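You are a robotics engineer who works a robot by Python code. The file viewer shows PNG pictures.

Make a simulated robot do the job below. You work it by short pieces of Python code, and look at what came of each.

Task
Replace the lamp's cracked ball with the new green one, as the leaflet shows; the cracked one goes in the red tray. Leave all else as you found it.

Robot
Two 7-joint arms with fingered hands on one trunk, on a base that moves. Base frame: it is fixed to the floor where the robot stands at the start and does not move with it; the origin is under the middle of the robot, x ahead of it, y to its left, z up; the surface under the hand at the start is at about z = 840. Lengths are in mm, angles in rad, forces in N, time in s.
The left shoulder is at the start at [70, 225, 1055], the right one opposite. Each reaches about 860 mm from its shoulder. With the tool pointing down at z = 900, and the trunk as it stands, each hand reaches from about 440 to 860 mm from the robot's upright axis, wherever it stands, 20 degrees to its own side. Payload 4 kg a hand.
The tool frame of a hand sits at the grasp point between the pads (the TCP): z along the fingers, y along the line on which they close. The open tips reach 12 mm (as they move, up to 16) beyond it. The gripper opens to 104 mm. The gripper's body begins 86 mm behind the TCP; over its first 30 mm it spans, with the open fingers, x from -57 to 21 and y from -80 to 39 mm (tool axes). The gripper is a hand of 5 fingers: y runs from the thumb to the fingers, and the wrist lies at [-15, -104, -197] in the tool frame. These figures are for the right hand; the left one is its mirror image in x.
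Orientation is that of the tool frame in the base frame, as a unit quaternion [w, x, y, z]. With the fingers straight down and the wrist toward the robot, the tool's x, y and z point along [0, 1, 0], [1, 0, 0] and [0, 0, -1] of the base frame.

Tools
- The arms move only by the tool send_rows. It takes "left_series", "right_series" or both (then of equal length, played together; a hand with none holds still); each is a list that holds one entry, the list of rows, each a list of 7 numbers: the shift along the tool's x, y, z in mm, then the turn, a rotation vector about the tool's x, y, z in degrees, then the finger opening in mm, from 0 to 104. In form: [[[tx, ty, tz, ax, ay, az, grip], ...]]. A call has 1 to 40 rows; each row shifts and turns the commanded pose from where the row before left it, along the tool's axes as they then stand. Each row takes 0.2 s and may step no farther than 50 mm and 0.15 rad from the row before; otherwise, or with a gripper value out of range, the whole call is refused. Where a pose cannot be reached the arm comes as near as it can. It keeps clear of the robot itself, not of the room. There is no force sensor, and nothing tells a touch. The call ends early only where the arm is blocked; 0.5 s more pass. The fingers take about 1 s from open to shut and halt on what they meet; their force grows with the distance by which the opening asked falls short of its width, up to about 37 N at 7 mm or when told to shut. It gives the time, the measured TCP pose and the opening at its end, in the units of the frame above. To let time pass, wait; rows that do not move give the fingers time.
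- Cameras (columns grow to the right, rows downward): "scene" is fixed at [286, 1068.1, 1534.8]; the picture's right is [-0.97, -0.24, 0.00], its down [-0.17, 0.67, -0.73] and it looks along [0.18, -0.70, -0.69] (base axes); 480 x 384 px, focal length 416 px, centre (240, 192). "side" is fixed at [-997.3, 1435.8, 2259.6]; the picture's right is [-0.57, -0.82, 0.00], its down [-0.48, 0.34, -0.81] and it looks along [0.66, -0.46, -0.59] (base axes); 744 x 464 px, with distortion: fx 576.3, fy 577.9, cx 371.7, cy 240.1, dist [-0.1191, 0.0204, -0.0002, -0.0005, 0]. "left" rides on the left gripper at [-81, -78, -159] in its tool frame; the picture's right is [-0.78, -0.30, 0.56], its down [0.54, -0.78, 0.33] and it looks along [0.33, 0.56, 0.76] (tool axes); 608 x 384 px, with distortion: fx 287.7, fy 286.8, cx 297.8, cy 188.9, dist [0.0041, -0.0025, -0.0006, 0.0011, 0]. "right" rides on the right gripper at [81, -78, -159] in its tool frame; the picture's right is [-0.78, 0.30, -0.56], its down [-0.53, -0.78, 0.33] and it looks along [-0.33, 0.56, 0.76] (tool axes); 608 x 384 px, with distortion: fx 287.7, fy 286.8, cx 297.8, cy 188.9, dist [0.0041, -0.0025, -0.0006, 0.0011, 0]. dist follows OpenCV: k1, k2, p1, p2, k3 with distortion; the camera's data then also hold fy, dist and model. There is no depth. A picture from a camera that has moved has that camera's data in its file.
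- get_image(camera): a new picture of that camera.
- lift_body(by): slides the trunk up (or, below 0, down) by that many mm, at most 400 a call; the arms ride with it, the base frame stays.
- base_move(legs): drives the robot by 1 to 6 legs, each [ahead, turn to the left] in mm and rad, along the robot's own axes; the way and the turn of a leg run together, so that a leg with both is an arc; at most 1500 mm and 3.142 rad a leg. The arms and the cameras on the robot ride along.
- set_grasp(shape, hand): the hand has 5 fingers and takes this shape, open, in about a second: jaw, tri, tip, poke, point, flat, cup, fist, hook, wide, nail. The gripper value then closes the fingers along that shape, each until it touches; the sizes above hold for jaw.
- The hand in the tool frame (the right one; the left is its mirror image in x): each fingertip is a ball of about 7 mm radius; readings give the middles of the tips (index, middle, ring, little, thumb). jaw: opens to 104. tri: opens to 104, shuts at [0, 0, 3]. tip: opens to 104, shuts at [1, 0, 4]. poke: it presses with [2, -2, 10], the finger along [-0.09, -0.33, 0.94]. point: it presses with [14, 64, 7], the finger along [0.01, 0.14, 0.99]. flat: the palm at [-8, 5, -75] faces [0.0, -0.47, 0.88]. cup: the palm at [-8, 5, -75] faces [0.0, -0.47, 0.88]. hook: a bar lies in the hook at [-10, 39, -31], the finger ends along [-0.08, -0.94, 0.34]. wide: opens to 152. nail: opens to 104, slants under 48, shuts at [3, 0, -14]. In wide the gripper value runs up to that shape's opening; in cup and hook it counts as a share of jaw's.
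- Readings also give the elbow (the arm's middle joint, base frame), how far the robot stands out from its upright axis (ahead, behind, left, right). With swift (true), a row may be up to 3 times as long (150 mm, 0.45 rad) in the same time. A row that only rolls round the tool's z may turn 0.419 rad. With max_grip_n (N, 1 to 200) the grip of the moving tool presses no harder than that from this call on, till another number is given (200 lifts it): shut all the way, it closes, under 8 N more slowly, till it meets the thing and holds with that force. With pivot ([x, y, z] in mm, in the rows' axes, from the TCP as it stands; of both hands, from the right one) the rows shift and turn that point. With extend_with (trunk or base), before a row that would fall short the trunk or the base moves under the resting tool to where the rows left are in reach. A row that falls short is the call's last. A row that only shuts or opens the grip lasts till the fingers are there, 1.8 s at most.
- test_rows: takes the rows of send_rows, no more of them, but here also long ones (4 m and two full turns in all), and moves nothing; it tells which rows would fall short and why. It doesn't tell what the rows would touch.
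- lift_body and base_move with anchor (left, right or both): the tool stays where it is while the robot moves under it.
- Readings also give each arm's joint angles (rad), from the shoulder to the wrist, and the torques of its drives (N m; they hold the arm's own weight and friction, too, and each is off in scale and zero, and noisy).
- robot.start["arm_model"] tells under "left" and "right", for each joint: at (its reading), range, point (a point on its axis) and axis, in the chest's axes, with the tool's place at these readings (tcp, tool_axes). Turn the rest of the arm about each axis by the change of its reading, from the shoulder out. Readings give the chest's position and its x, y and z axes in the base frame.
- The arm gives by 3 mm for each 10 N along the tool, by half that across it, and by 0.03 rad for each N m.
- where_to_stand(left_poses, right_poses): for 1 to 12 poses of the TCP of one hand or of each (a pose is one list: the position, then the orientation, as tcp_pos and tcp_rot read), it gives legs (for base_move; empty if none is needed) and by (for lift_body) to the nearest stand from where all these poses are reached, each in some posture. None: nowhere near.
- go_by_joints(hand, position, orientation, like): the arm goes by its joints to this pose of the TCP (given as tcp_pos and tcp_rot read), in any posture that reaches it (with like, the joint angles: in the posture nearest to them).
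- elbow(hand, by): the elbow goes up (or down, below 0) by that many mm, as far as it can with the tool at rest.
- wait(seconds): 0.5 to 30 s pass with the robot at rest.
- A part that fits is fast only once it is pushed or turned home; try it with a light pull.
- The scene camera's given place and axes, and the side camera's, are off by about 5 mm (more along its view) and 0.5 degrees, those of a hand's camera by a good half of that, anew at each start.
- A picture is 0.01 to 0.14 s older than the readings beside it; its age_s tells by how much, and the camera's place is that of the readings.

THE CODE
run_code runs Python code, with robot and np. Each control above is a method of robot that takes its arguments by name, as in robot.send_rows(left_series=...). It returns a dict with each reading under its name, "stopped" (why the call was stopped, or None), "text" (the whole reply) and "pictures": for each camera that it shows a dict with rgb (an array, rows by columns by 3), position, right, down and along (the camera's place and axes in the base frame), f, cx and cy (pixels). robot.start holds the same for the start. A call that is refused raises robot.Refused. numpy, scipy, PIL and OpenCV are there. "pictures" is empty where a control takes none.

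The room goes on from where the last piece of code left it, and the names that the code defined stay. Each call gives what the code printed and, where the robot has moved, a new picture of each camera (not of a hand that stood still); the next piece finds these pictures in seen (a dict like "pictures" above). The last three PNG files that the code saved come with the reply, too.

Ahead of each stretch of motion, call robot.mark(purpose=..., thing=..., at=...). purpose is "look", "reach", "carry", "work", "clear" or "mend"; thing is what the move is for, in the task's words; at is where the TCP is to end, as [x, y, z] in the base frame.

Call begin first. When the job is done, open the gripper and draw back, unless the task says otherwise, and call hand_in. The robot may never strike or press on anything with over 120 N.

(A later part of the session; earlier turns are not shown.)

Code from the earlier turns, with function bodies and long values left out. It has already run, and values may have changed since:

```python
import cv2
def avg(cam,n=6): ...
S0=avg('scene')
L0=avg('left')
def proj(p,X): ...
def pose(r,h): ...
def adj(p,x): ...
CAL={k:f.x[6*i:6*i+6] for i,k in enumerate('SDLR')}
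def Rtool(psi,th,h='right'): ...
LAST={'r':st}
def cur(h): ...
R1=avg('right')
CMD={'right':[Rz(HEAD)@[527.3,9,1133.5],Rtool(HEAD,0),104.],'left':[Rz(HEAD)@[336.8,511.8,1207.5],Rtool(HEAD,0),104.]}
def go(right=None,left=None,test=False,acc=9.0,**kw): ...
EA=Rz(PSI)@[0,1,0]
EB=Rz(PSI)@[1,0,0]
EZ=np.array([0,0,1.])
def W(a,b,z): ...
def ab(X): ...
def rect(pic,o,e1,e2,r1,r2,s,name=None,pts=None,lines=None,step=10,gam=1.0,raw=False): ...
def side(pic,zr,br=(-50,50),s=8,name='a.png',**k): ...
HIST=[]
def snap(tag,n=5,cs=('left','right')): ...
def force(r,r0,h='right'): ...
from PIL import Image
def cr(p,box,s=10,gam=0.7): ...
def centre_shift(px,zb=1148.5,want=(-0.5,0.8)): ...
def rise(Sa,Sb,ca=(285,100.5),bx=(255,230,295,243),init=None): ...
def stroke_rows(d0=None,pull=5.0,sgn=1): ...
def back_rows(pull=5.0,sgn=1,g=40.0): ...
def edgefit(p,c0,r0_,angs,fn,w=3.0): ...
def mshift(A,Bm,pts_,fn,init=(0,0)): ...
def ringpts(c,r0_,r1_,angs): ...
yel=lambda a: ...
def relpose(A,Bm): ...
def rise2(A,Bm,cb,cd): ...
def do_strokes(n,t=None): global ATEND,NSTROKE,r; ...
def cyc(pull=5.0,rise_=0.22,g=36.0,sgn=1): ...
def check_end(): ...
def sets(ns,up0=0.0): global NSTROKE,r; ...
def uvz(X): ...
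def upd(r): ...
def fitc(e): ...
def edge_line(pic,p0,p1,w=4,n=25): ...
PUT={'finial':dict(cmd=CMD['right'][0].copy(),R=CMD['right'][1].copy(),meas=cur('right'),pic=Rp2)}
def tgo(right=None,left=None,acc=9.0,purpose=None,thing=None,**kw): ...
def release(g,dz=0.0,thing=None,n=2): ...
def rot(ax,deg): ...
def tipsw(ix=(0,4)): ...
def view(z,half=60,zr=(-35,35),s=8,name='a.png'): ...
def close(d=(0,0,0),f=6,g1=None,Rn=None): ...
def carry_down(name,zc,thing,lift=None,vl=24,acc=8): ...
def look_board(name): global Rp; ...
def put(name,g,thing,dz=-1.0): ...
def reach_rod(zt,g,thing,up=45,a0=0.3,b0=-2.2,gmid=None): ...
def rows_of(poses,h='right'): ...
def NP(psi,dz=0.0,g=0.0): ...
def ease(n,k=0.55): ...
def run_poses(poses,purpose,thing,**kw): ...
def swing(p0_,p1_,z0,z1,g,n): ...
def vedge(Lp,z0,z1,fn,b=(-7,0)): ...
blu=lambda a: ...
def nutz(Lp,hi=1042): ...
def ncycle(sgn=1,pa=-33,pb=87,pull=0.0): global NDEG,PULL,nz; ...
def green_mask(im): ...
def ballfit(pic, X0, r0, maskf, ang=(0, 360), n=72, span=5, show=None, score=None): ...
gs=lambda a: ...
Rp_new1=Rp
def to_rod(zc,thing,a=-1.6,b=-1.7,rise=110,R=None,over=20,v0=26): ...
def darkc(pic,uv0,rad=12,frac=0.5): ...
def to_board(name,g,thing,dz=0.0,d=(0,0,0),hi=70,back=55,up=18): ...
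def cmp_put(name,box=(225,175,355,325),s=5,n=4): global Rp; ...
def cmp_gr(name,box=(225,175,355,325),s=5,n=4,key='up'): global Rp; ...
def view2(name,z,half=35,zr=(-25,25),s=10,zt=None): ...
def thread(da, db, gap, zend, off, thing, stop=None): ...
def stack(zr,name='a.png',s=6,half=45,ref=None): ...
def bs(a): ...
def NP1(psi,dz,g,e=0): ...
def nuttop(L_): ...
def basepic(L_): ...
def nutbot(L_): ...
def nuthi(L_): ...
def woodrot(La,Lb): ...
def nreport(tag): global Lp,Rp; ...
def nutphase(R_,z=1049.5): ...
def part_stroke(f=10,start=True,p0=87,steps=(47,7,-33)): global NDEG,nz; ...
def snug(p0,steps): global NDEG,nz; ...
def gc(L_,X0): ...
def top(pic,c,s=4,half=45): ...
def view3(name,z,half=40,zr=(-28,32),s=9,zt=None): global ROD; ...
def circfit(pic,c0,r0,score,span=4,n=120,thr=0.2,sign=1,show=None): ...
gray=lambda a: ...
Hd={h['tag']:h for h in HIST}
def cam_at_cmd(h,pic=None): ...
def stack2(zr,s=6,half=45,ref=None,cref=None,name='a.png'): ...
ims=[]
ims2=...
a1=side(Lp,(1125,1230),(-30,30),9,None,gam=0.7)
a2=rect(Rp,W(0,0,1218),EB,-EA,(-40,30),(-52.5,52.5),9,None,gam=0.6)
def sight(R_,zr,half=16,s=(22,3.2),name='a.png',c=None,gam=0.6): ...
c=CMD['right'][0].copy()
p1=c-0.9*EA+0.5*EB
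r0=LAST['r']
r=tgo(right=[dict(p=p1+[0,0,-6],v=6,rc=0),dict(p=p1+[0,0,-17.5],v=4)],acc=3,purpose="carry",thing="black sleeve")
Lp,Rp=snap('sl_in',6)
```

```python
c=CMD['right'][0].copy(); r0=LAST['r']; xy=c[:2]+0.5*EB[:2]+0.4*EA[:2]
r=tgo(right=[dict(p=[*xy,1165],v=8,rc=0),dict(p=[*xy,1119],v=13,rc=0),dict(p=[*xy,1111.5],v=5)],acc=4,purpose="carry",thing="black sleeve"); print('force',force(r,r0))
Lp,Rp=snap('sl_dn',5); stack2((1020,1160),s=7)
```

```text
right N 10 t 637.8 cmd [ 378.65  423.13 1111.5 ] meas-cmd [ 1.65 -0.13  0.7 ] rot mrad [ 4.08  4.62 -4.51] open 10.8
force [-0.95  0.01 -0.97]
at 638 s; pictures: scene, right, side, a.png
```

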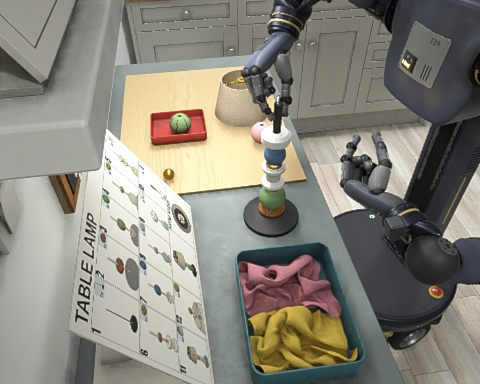

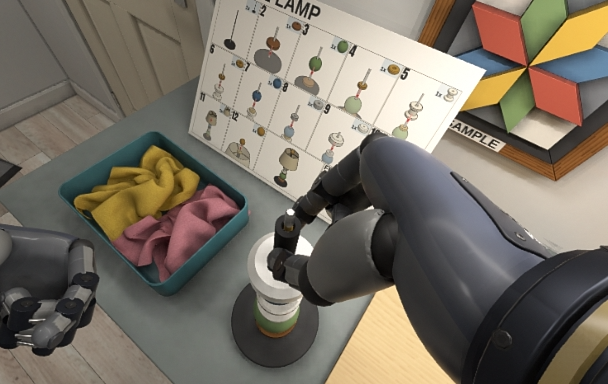

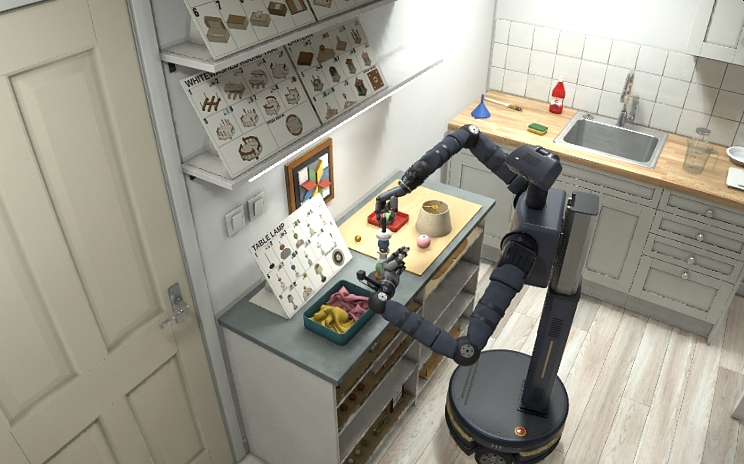

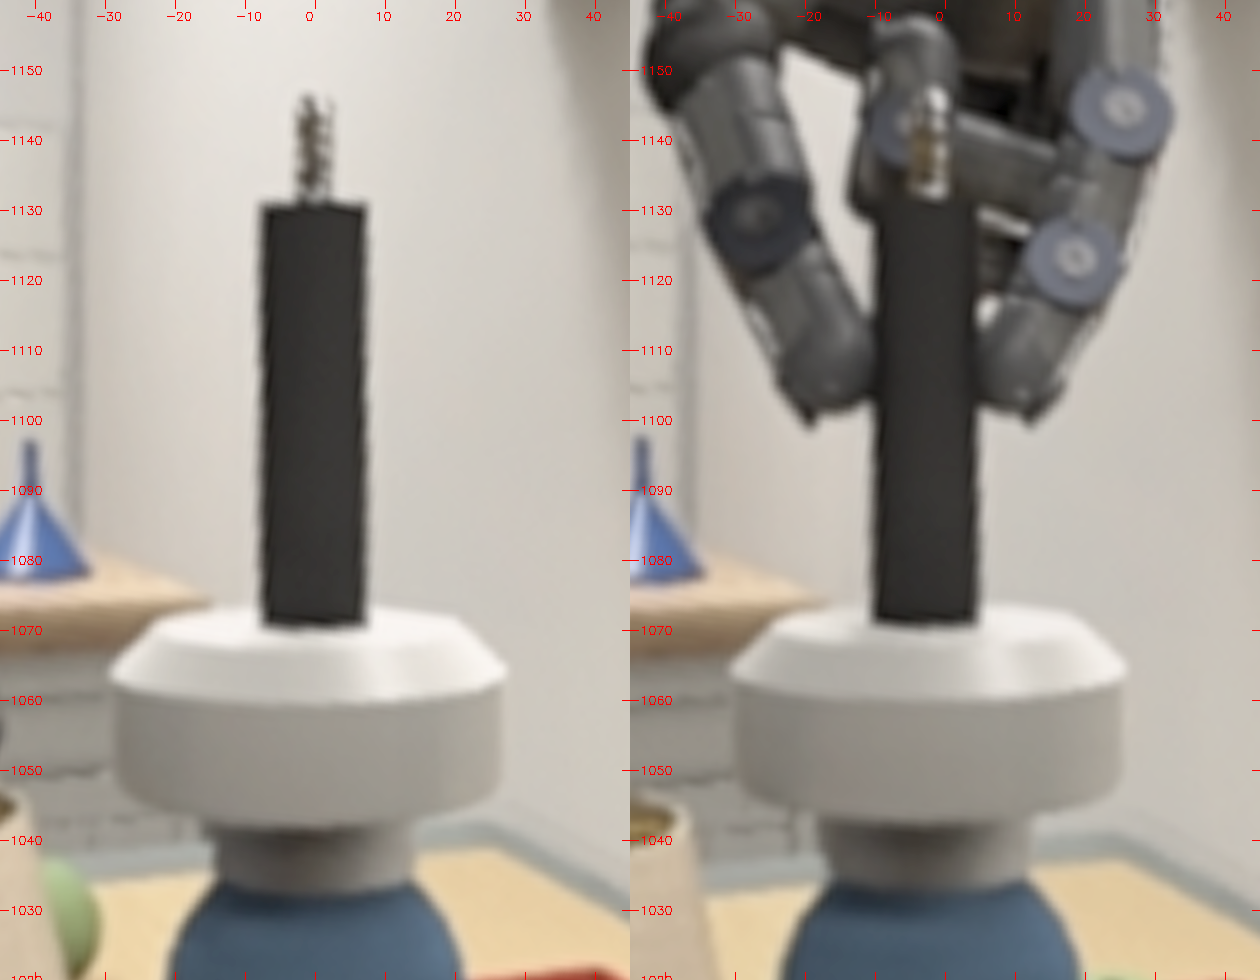

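```python
for i in (15,16,17,47,48,50,51,52,53,54,55,56,57):
    h=HIST[i]; r_=h['r']; print(i,h['tag'],r_['right_shape'],r_['right_opening'],'cmd',h['cmd'][0],round(h['cmd'][2],1),'az',round(np.degrees(np.arctan2(h['cmd'][1][1,1],h['cmd'][1][0,1])),1),np.array(r_['right_fingertips'])[[0,1,4]].tolist())
ims=[cr(adj(HIST[i]['right'],CAL['R']),(200,130,400,330),2.4,0.8) for i in (53,54,55)]
ims2=[cr(adj(HIST[54]['left'],CAL['L']),(250,0,490,240),2,0.8)[:480,:480]]
ims2+=[cr(PUT['shade']['pic'],(200,130,400,330),2.4,0.8)] if 'pic' in PUT['shade'] else [ims[0]*0]
ims2+=[cr(adj(Hd['co_1']['right'],CAL['R']),(440,70,560,190),4,0.8)]
print([a.shape for a in ims+ims2])
Image.fromarray(np.vstack([np.hstack(ims),np.hstack(ims2)])).save('a.png')
```

```text
Traceback (most recent call last):
  File "code208", line 2, in <module>
    h=HIST[i]; r_=h['r']; print(i,h['tag'],r_['right_shape'],r_['right_opening'],'cmd',h['cmd'][0],round(h['cmd'][2],1),'az',round(np.degrees(np.arctan2(h['cmd'][1][1,1],h['cmd'][1][0,1])),1),np.array(r_['right_fingertips'])[[0,1,4]].tolist())
                                                                                                   ~~~~~^^^^^^^^^^^^^^^
TypeError: type numpy.ndarray doesn't define __round__ method
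at 638 s; pictures: none, as the robot has not moved
```

```python
for i in (15,16,17,47,48,50,51,52,53,54,55,56,57):
    h=HIST[i]; r_=h['r']; print(i,h['tag'],r_['right_shape'],r_['right_opening'],'cmd',h['cmd'][0],float(h['cmd'][2]),'meas',r_['right_tcp_pos'],'az',round(np.degrees(np.arctan2(h['cmd'][1][1,1],h['cmd'][1][0,1])),1),np.array(r_['right_fingertips'])[[0,1,4]].tolist())
ims=[cr(adj(HIST[i]['right'],CAL['R']),(210,160,370,320),3,0.8) for i in (53,54,55)]
ims2=[cr(adj(HIST[54]['left'],CAL['L']),(260,0,500,240),2,0.8)]
ims2+=[cr(PUT['shade']['pic'],(210,160,370,320),3,0.8)] if 'pic' in PUT['shade'] else [ims[0]*0]
ims2+=[cr(adj(Hd['co_1']['right'],CAL['R']),(440,70,560,190),4,0.8)]
print([a.shape for a in ims+ims2])
Image.fromarray(np.vstack([np.hstack(ims),np.hstack(ims2)])).save('a.png')
```

```text
15 tri pre tri 99.0 cmd [ 400.5  444.  1192. ] 104.0 meas [400.0, 443.9, 1190.3] az 54.0 [[9.4, 59.5, 3.1], [-9.4, 58.4, 4.4], [-0.1, -58.2, 1.9]]
16 tri at tri 43.5 cmd [ 399.03  443.27 1149.3 ] 44.0 meas [398.4, 443.2, 1147.5] az 44.0 [[7.8, 28.2, 4.1], [-9.0, 26.4, 2.7], [0.0, -27.0, 1.5]]
17 tri closed tri 6.9 cmd [ 399.03  443.27 1149.3 ] 0.0 meas [396.1, 442.9, 1147.1] az 44.0 [[8.2, 4.9, 4.1], [-6.9, 18.6, 4.3], [1.2, -8.3, 3.4]]
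47 deep pull twist tri 0.2 cmd [ 364.83  436.73 1156.5 ] 0.0 meas [366.4, 438.4, 1137.5] az 92.5 [[14.0, 15.3, 6.3], [-14.8, 15.9, 9.5], [0.0, -10.6, 2.3]]
48 around 8 tri 44.5 cmd [ 364.83  436.73 1151.5 ] 46.0 meas [365.5, 436.9, 1149.7] az 16.0 [[8.6, 30.5, 4.5], [-8.9, 30.2, 4.3], [0.6, -31.2, 3.1]]
50 around 10 tri 38.7 cmd [ 367.57  438.4  1153.  ] 40.0 meas [367.7, 437.8, 1150.9] az 16.0 [[8.7, 27.3, 4.2], [-7.5, 26.8, 5.0], [0.1, -28.1, 3.7]]
51 finial off tri 16.5 cmd [ 366.06  438.23 1189.96] 0.0 meas [364.0, 438.4, 1168.4] az 95.0 [[8.7, 15.4, 4.4], [-7.8, 15.1, 4.0], [0.4, -15.8, 2.4]]
52 finial above board tri 15.1 cmd [639.13 370.78 880.  ] 0.0 meas [638.7, 366.2, 879.5] az 42.0 [[10.4, 14.0, 4.2], [-9.5, 12.2, 2.9], [0.1, -13.5, 2.4]]
53 above hub tri 42.2 cmd [ 371.  435. 1158.] 42.0 meas [372.9, 435.0, 1157.9] az 21.5 [[8.1, 28.3, 3.4], [-8.3, 27.8, 3.8], [0.5, -28.7, 2.1]]
54 shade lifted tri 18.5 cmd [ 370.49  431.98 1156.  ] 17.5 meas [369.2, 432.5, 1154.5] az 21.5 [[9.5, 16.1, 3.8], [-8.7, 16.0, 3.9], [0.6, -17.0, 3.3]]
55 shade down tri 18.5 cmd [523.91  29.97 951.  ] 17.5 meas [521.9, 30.8, 948.5] az 42.0 [[8.0, 14.6, 3.1], [-8.7, 16.0, 3.9], [0.6, -17.0, 3.3]]
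56 at sleeve tri 35.7 cmd [ 370.89  433.24 1108.  ] 36.0 meas [371.8, 433.5, 1107.4] az 42.0 [[9.0, 24.2, 3.7], [-9.4, 23.6, 4.1], [-0.3, -25.0, 3.2]]
57 sleeve up tri 8.6 cmd [ 370.61  430.56 1200.  ] 0.0 meas [372.7, 430.8, 1198.5] az 42.0 [[10.2, 10.1, 4.0], [-8.3, 7.2, 4.1], [0.3, -14.3, 2.6]]
[(480, 480, 3), (480, 480, 3), (480, 480, 3), (480, 480, 3), (480, 480, 3), (480, 480, 3)]
at 638 s; pictures: a.png
```

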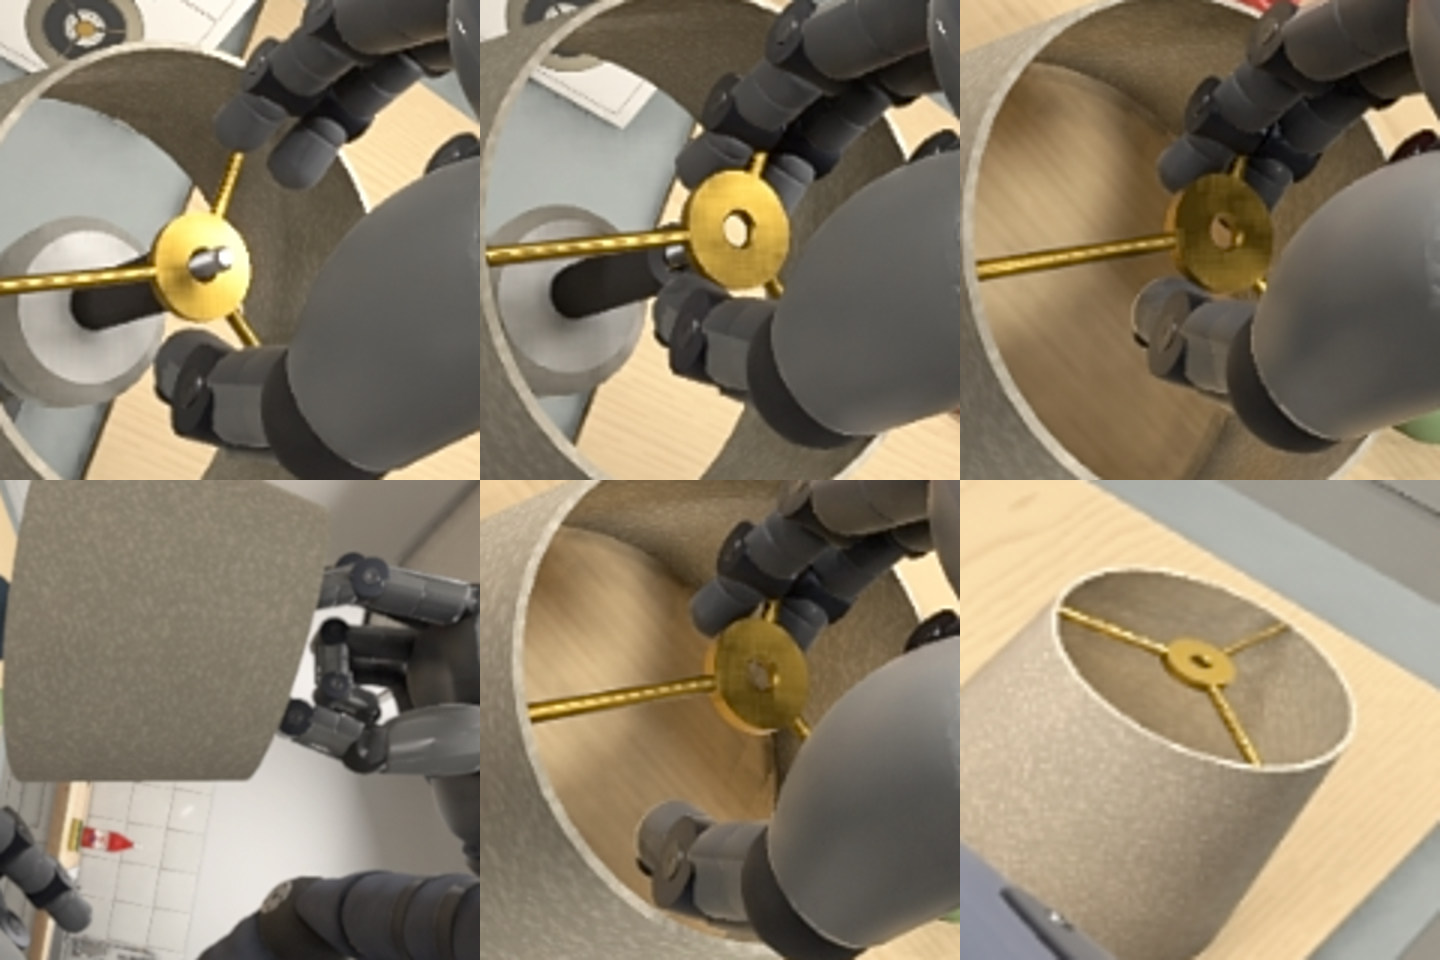

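```python
ex,ey=np.array([1.,0,0]),np.array([0,1.,0])
pics=[adj(Hd['co_1']['right'],CAL['R']),adj(Hd['co_n']['right'],CAL['R']),adj(Hd['co_rel']['right'],CAL['R']),Rp_new1,PUT['shade']['pic'],adj(avg('scene',6),CAL['S'])]
ims=[rect(p_,np.array([537,41,954.]),ex,ey,(-60,60),(-60,60),4,None,gam=0.8,step=10) for p_ in pics]
Image.fromarray(np.vstack([np.hstack(ims[:3]),np.hstack(ims[3:])])).save('a.png'); print([np.round(p_['position']) for p_ in pics])
```

```text
[array([ 296.,  461., 1233.]), array([ 296.,  462., 1229.]), array([ 291.,  434., 1229.]), array([ 583.,  -96., 1081.]), array([ 411.,   35., 1106.]), array([ 287., 1057., 1528.])]
at 638 s; pictures: a.png
```

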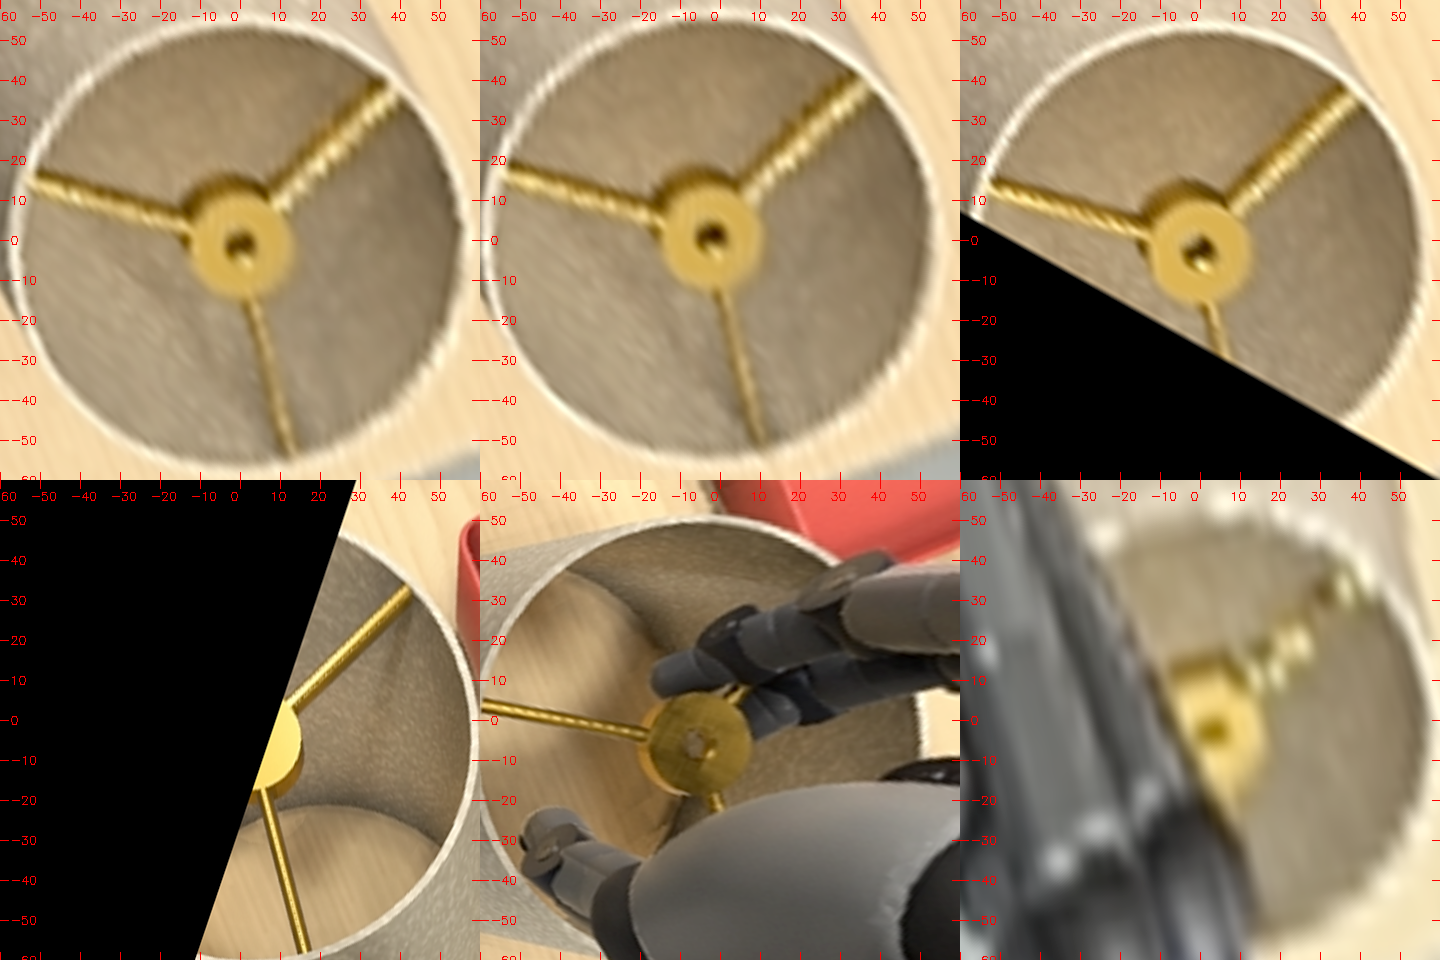

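```python
HUB=np.array([538.5,36.5,953.5]); RS=Rtool(43.5,0)
c=CMD['right'][0].copy()
w=[dict(p=c-62*EA+[0,0,2],g=104,v=24,rc=30),dict(p=HUB+[0,0,100],R=RS,g=46,rc=50),dict(p=HUB+[0.5,0,24],g=46,v=24)]
go(right=w,test=True)
robot.mark(purpose="clear",thing="black sleeve",at=[float(x) for x in c])
r=upd(robot.set_grasp(shape='tri',hand='right')); CMD['right'][2]=104.0; print(r['right_fingertips'])
Lp,Rp=snap('sl_rel',3); stack2((1020,1160),s=6,half=70,name='b.png')
```

```text
18 every row is in reach
right fingertips at the last pose, as now bent (base frame): [[546.0, 45.0, 972.0], [542.0, 29.0, 1034.0], [552.0, 15.0, 1042.0], [560.0, 6.0, 1046.0], [526.0, 27.0, 973.0]]
[[7.4, 57.7, 2.3], [-10.6, 54.8, 4.9], [-25.1, -6.4, -59.6], [-35.4, -7.9, -64.4], [0.0, -57.9, 2.1]]
at 639 s; pictures: scene, right, side, b.png
```

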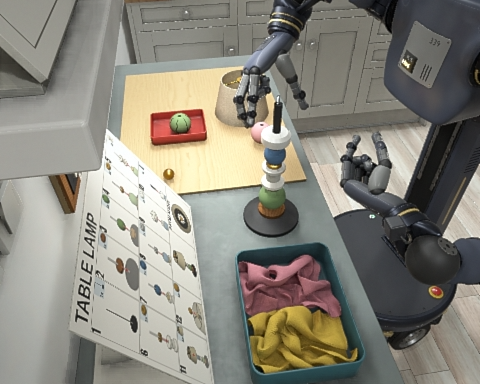

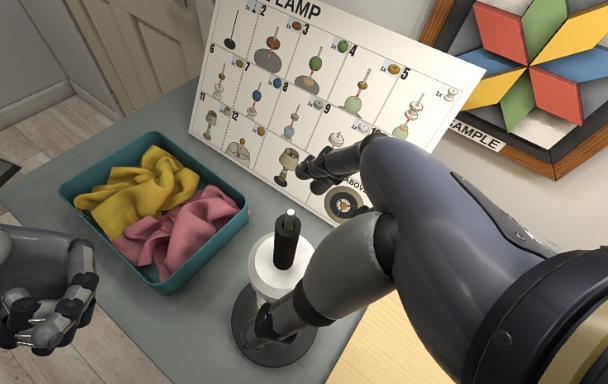

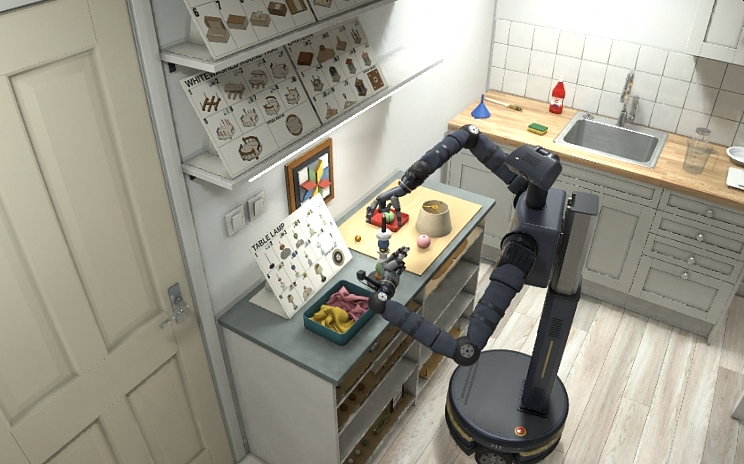

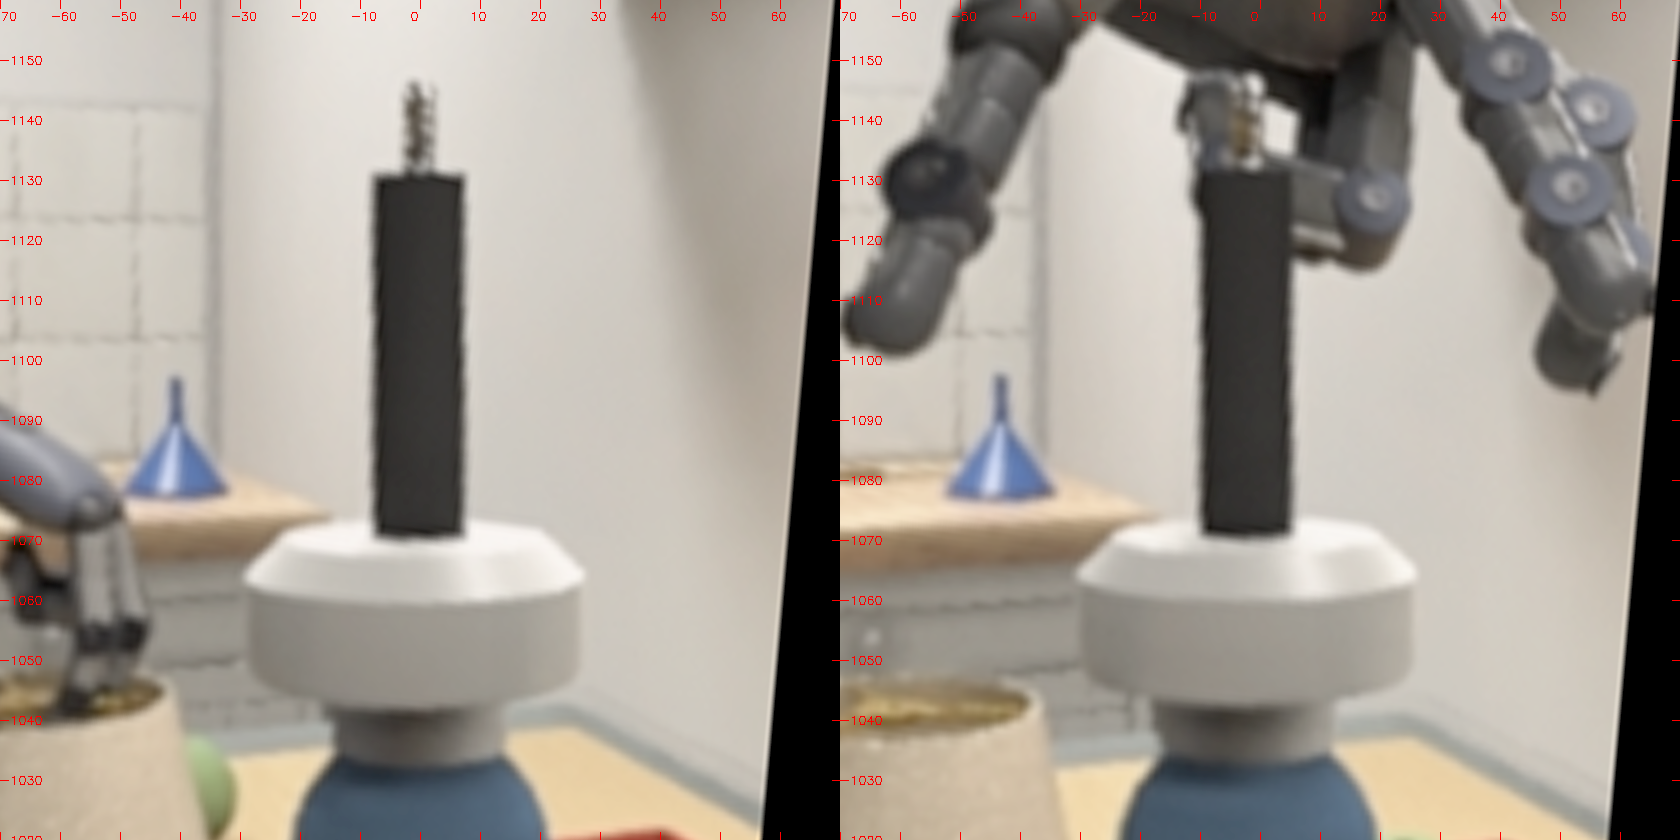

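```python
r=tgo(right=w,purpose="reach",thing="shade")
Lp,Rp=snap('sh_hover',5); p,R=cur('right'); print(np.array(r['right_fingertips'])[[0,1,4]].tolist())
eA,eB=RS[:,0],RS[:,1]
R53=adj(HIST[53]['right'],CAL['R']); p53,Rr53=pose(HIST[53]['r'],'right')
a1=rect(R53,np.r_[p53[:2],1135.],Rr53[:,1],-Rr53[:,0],(-50,50),(-50,50),7,None,gam=0.8)
a2=rect(Rp,np.r_[p[:2],953.5],R[:,1],-R[:,0],(-50,50),(-50,50),7,None,gam=0.8)
Image.fromarray(np.hstack([a1,a2])).save('a.png')
rect(Lp,HUB*[1,1,0],EB,EZ,(-80,80),(900,1010),6,'b.png',gam=0.75,pts=tipsw((0,1,4)));
```

```text
right N 18 t 642.8 cmd [539.   36.5 977.5] meas-cmd [-1.7 -0.3 -1.7] rot mrad [-1.84  0.79 -0.31] open 45.4
[[9.4, 29.9, 4.2], [-8.7, 30.2, 3.9], [-0.3, -30.9, 2.7]]
at 643 s; pictures: scene, right, side, a.png, b.png
```

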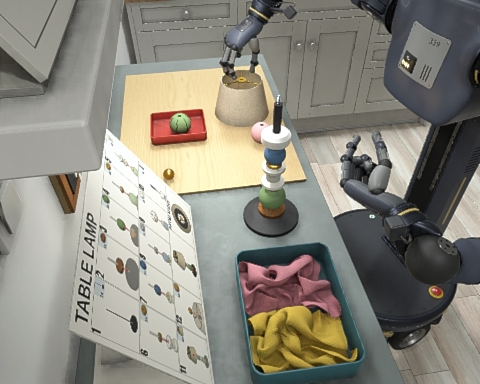

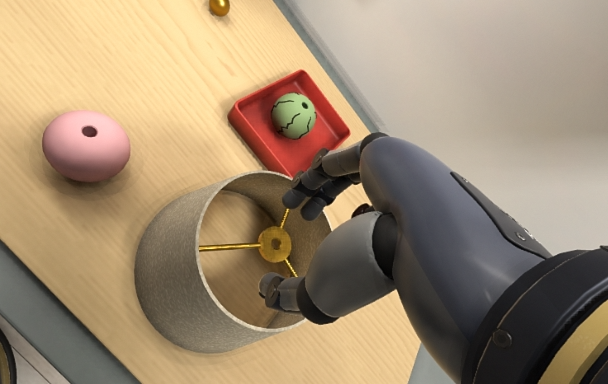

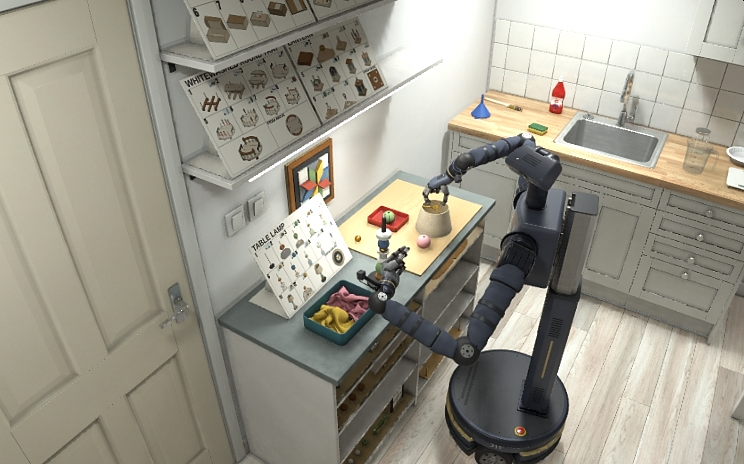

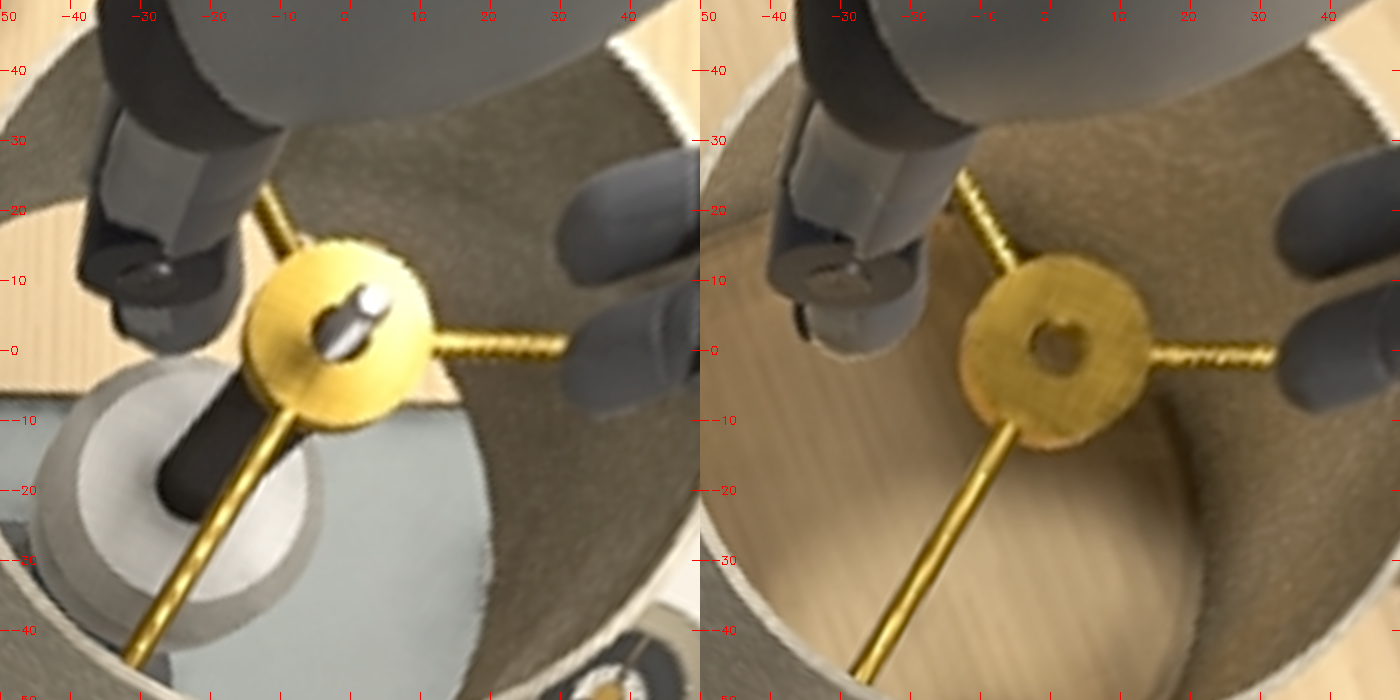

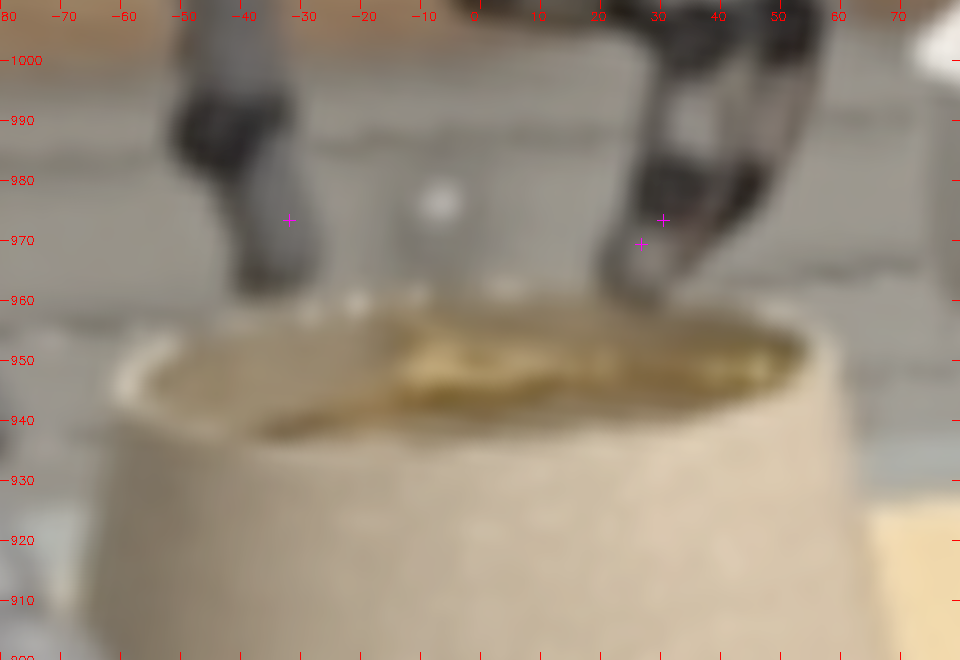

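```python
c=CMD['right'][0].copy(); p1=c+0.9*eB
r=tgo(right=[dict(p=p1+[0,0,-8],g=34,v=7,rc=0),dict(p=p1+[0,0,-28.5],g=34,v=7)],acc=4,purpose="reach",thing="shade",max_grip_n=6)
Lp,Rp=snap('sh_low',4); Rp_a=Rp; print(np.array(r['right_fingertips'])[[0,1,4]].tolist())
def hubview(R_,z,c=None,half=45,s=7):
    p,R=cur('right'); c=p if c is None else c
    return rect(R_,np.r_[c[:2],z],R[:,1],-R[:,0],(-half,half),(-half,half),s,None,gam=0.8)
Image.fromarray(hubview(Rp,953.5)).save('a.png')
rect(Lp,HUB*[1,1,0],EB,EZ,(-80,80),(900,1010),6,'b.png',gam=0.75,pts=tipsw((0,1,4)));
```

```text
right N 6 t 644.5 cmd [539.65  37.12 949.  ] meas-cmd [-0.95 -0.12 -1.6 ] rot mrad [ 2.63  1.05 -2.93] open 35.9
[[8.8, 24.9, 4.5], [-8.9, 24.0, 4.5], [-0.4, -25.7, 2.3]]
at 644 s; pictures: scene, right, side, a.png, b.png
```

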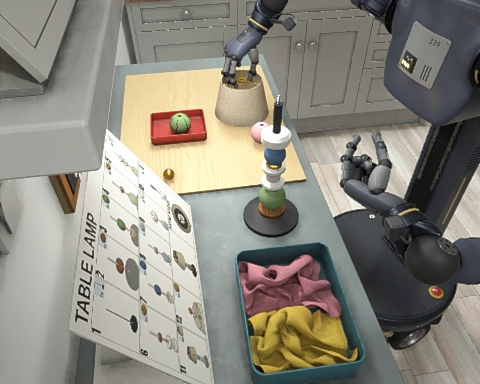

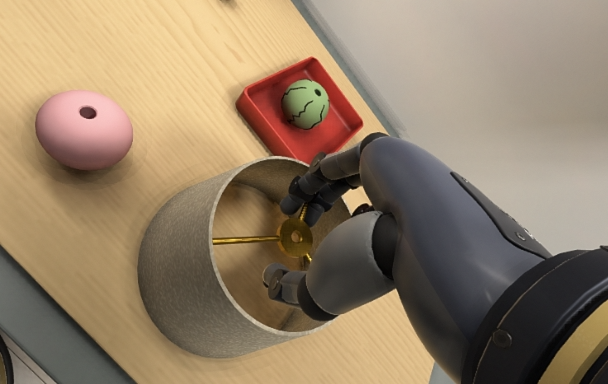

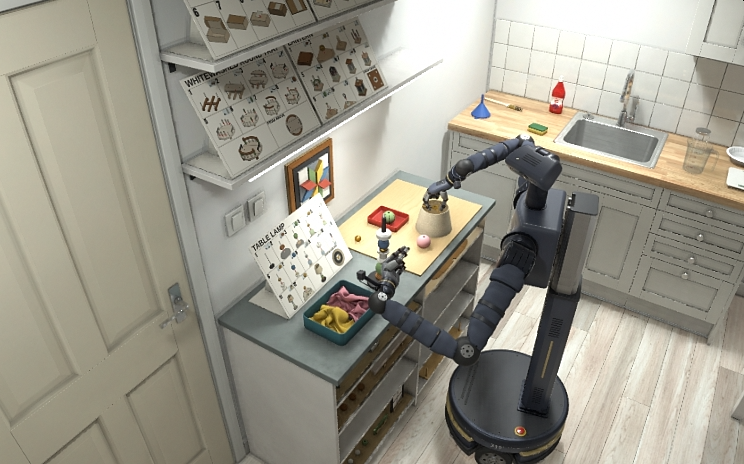

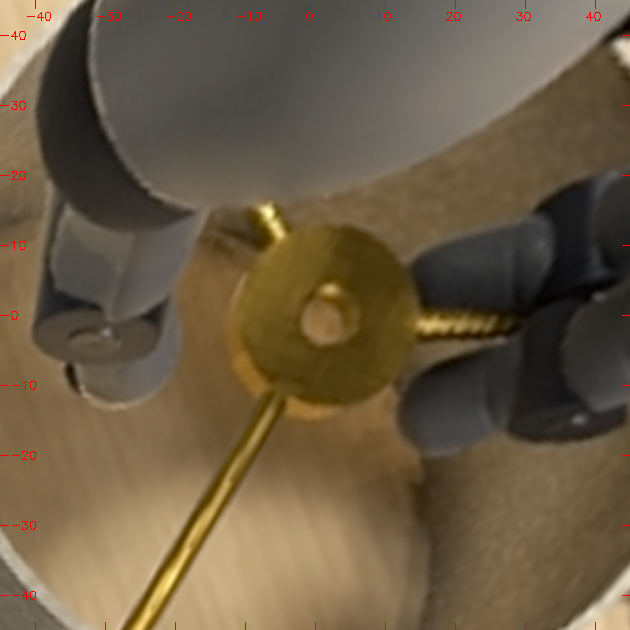

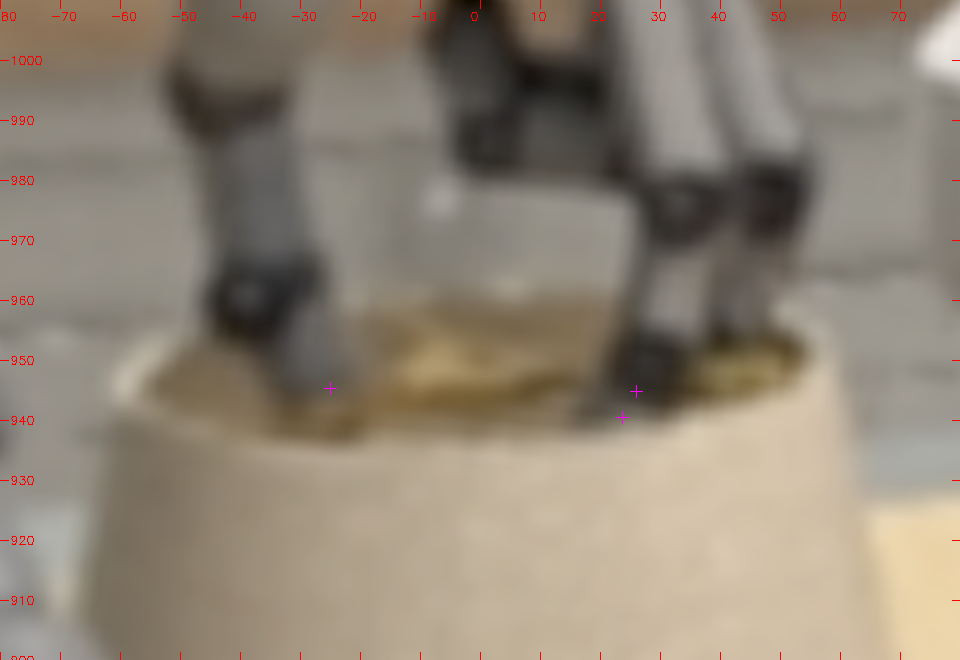

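```python
robot.mark(purpose="reach",thing="shade",at=[float(x) for x in CMD['right'][0]])
t=CMD['right'][1].T@(0.3*eB)
r=upd(robot.send_rows(right_series=[[[*map(float,t),0,0,0,26.0],[0,0,0,0,0,0,17.5]]],max_grip_n=6)); CMD['right'][0]=CMD['right'][0]+0.3*eB; CMD['right'][2]=17.5
print(r['right_opening'],np.array(r['right_fingertips'])[[0,1,4]].tolist())
c=CMD['right'][0].copy()
r=tgo(right=[dict(p=c+[0,0,24],v=7)],acc=3,purpose="carry",thing="shade"); print(np.array(r['right_fingertips'])[[0,1,4]].tolist())
Lp,Rp=snap('sh_lift',4)
Image.fromarray(np.hstack([cr(adj(HIST[54]['right'],CAL['R']),(200,150,370,340),4,0.8),cr(Rp,(200,150,370,340),4,0.8)])).save('a.png')
rect(Lp,HUB*[1,1,0],EB,EZ,(-100,100),(830,1010),4,'b.png',gam=0.75,pts=tipsw((0,1,4)));
```

```text
27.7 [[9.5, 18.9, 3.2], [-8.5, 19.3, 3.0], [-0.6, -18.1, 2.4]]
right N 6 t 647.5 cmd [539.87  37.33 973.  ] meas-cmd [-0.17 -0.73 -1.7 ] rot mrad [-0.26  4.47 -2.93] open 24.5
[[7.6, 17.8, 3.7], [-9.0, 17.1, 2.7], [0.1, -16.2, 1.9]]
at 647 s; pictures: scene, right, side, a.png, b.png
```

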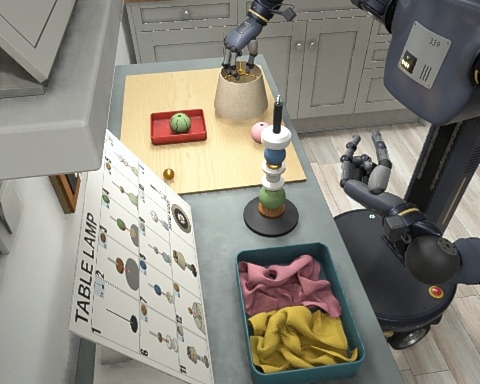

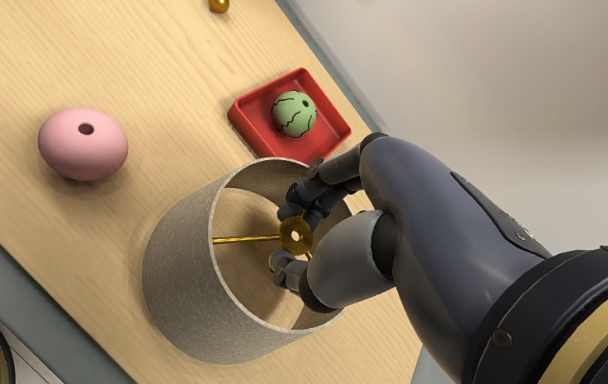

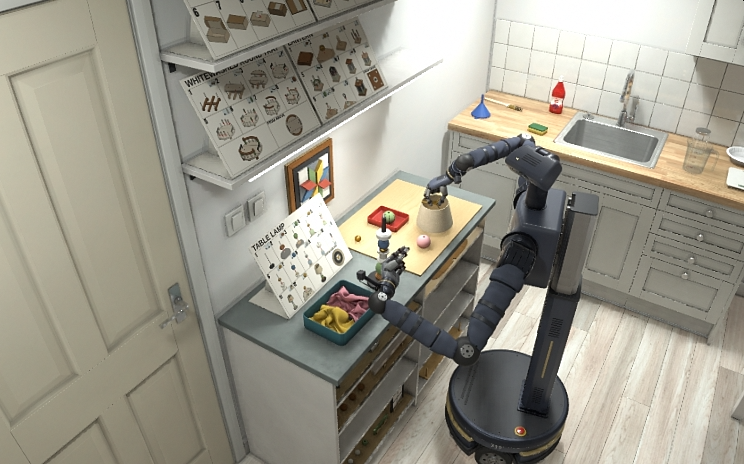

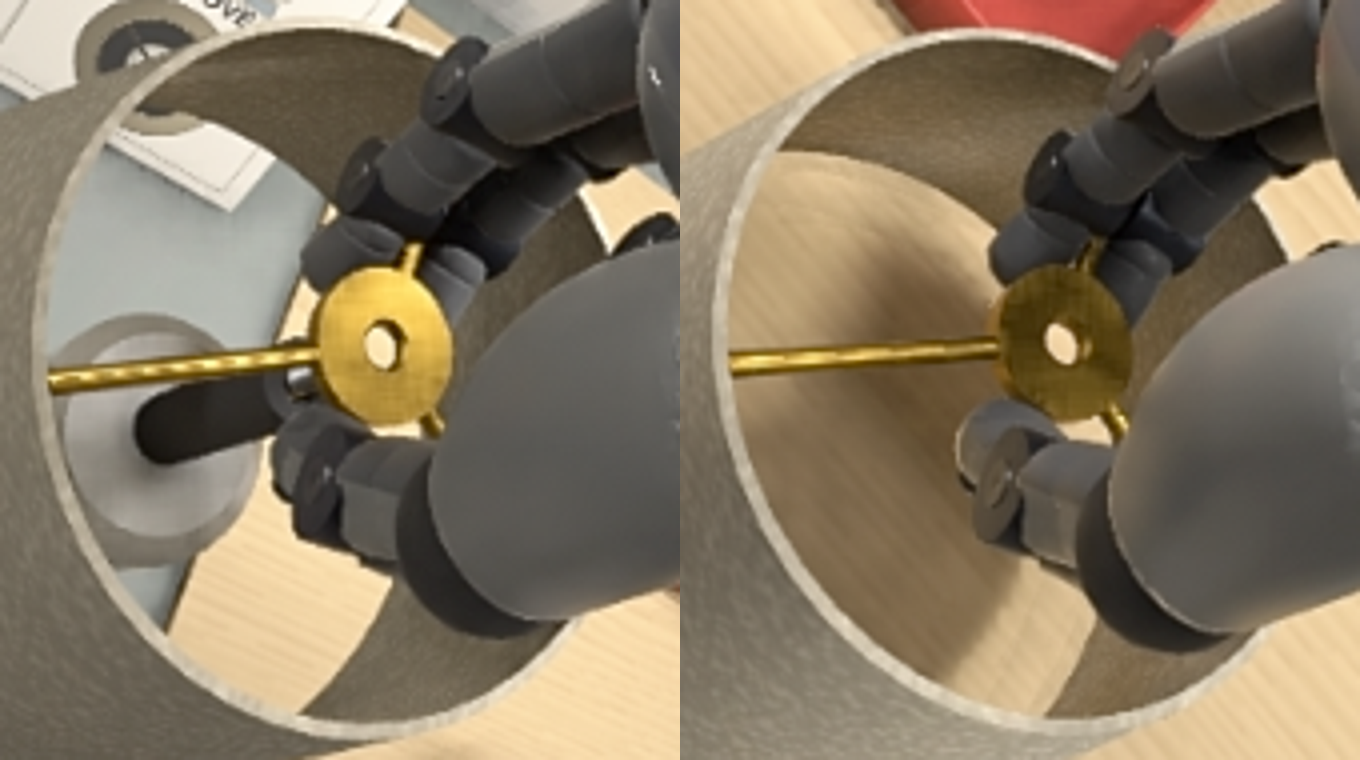

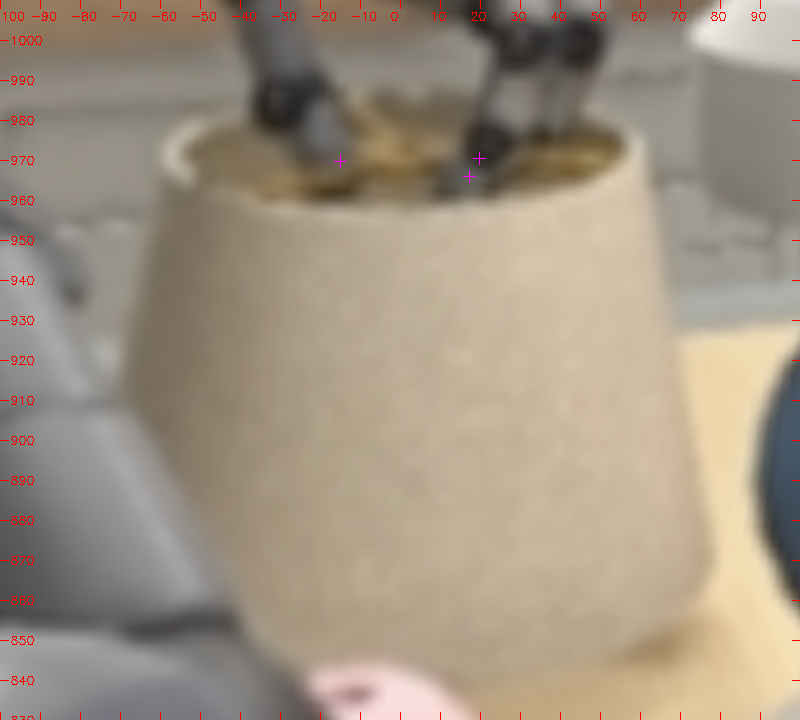

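```python
ims=[rect(p_,np.array([368,435.5,1135.]),ex,ey,(-70,70),(-70,70),3.4,None,gam=0.8,step=20) for p_ in (adj(L0,CAL['L']),adj(R1,CAL['R']),adj(S0,CAL['S']))]
Image.fromarray(np.hstack(ims)).save('a.png')
c=CMD['right'][0].copy()
for ps in (48,52,56):
    RT=Rtool(ps,0); pe=W(0,-2.5,0)-RT@[0,1.0,0]; d=(c-pe)*[1,1,0]; L_=np.linalg.norm(d)
    w=[dict(p=c+[0,0,110],v=26,rc=60),dict(p=pe+d*(150/L_)+[0,0,1282],R=RT,v=30,rc=60),dict(p=pe+[0,0,1280],v=24,rc=18),dict(p=pe+[0,0,1165],v=18)]
    print(ps); go(right=w,test=True,acc=5)
```

```text
48
33 every row is in reach
right fingertips at the last pose, as now bent (base frame): [[382.0, 441.0, 1161.0], [394.0, 430.0, 1161.0], [391.0, 403.0, 1229.0], [400.0, 394.0, 1234.0], [365.0, 411.0, 1162.0]]
52
33 every row is in reach
right fingertips at the last pose, as now bent (base frame): [[380.0, 442.0, 1161.0], [394.0, 431.0, 1161.0], [393.0, 404.0, 1229.0], [402.0, 395.0, 1234.0], [366.0, 411.0, 1162.0]]
56
33 every row is in reach
right fingertips at the last pose, as now bent (base frame): [[379.0, 442.0, 1161.0], [393.0, 432.0, 1161.0], [394.0, 405.0, 1229.0], [403.0, 397.0, 1234.0], [367.0, 410.0, 1162.0]]
at 647 s; pictures: scene, side, a.png
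```

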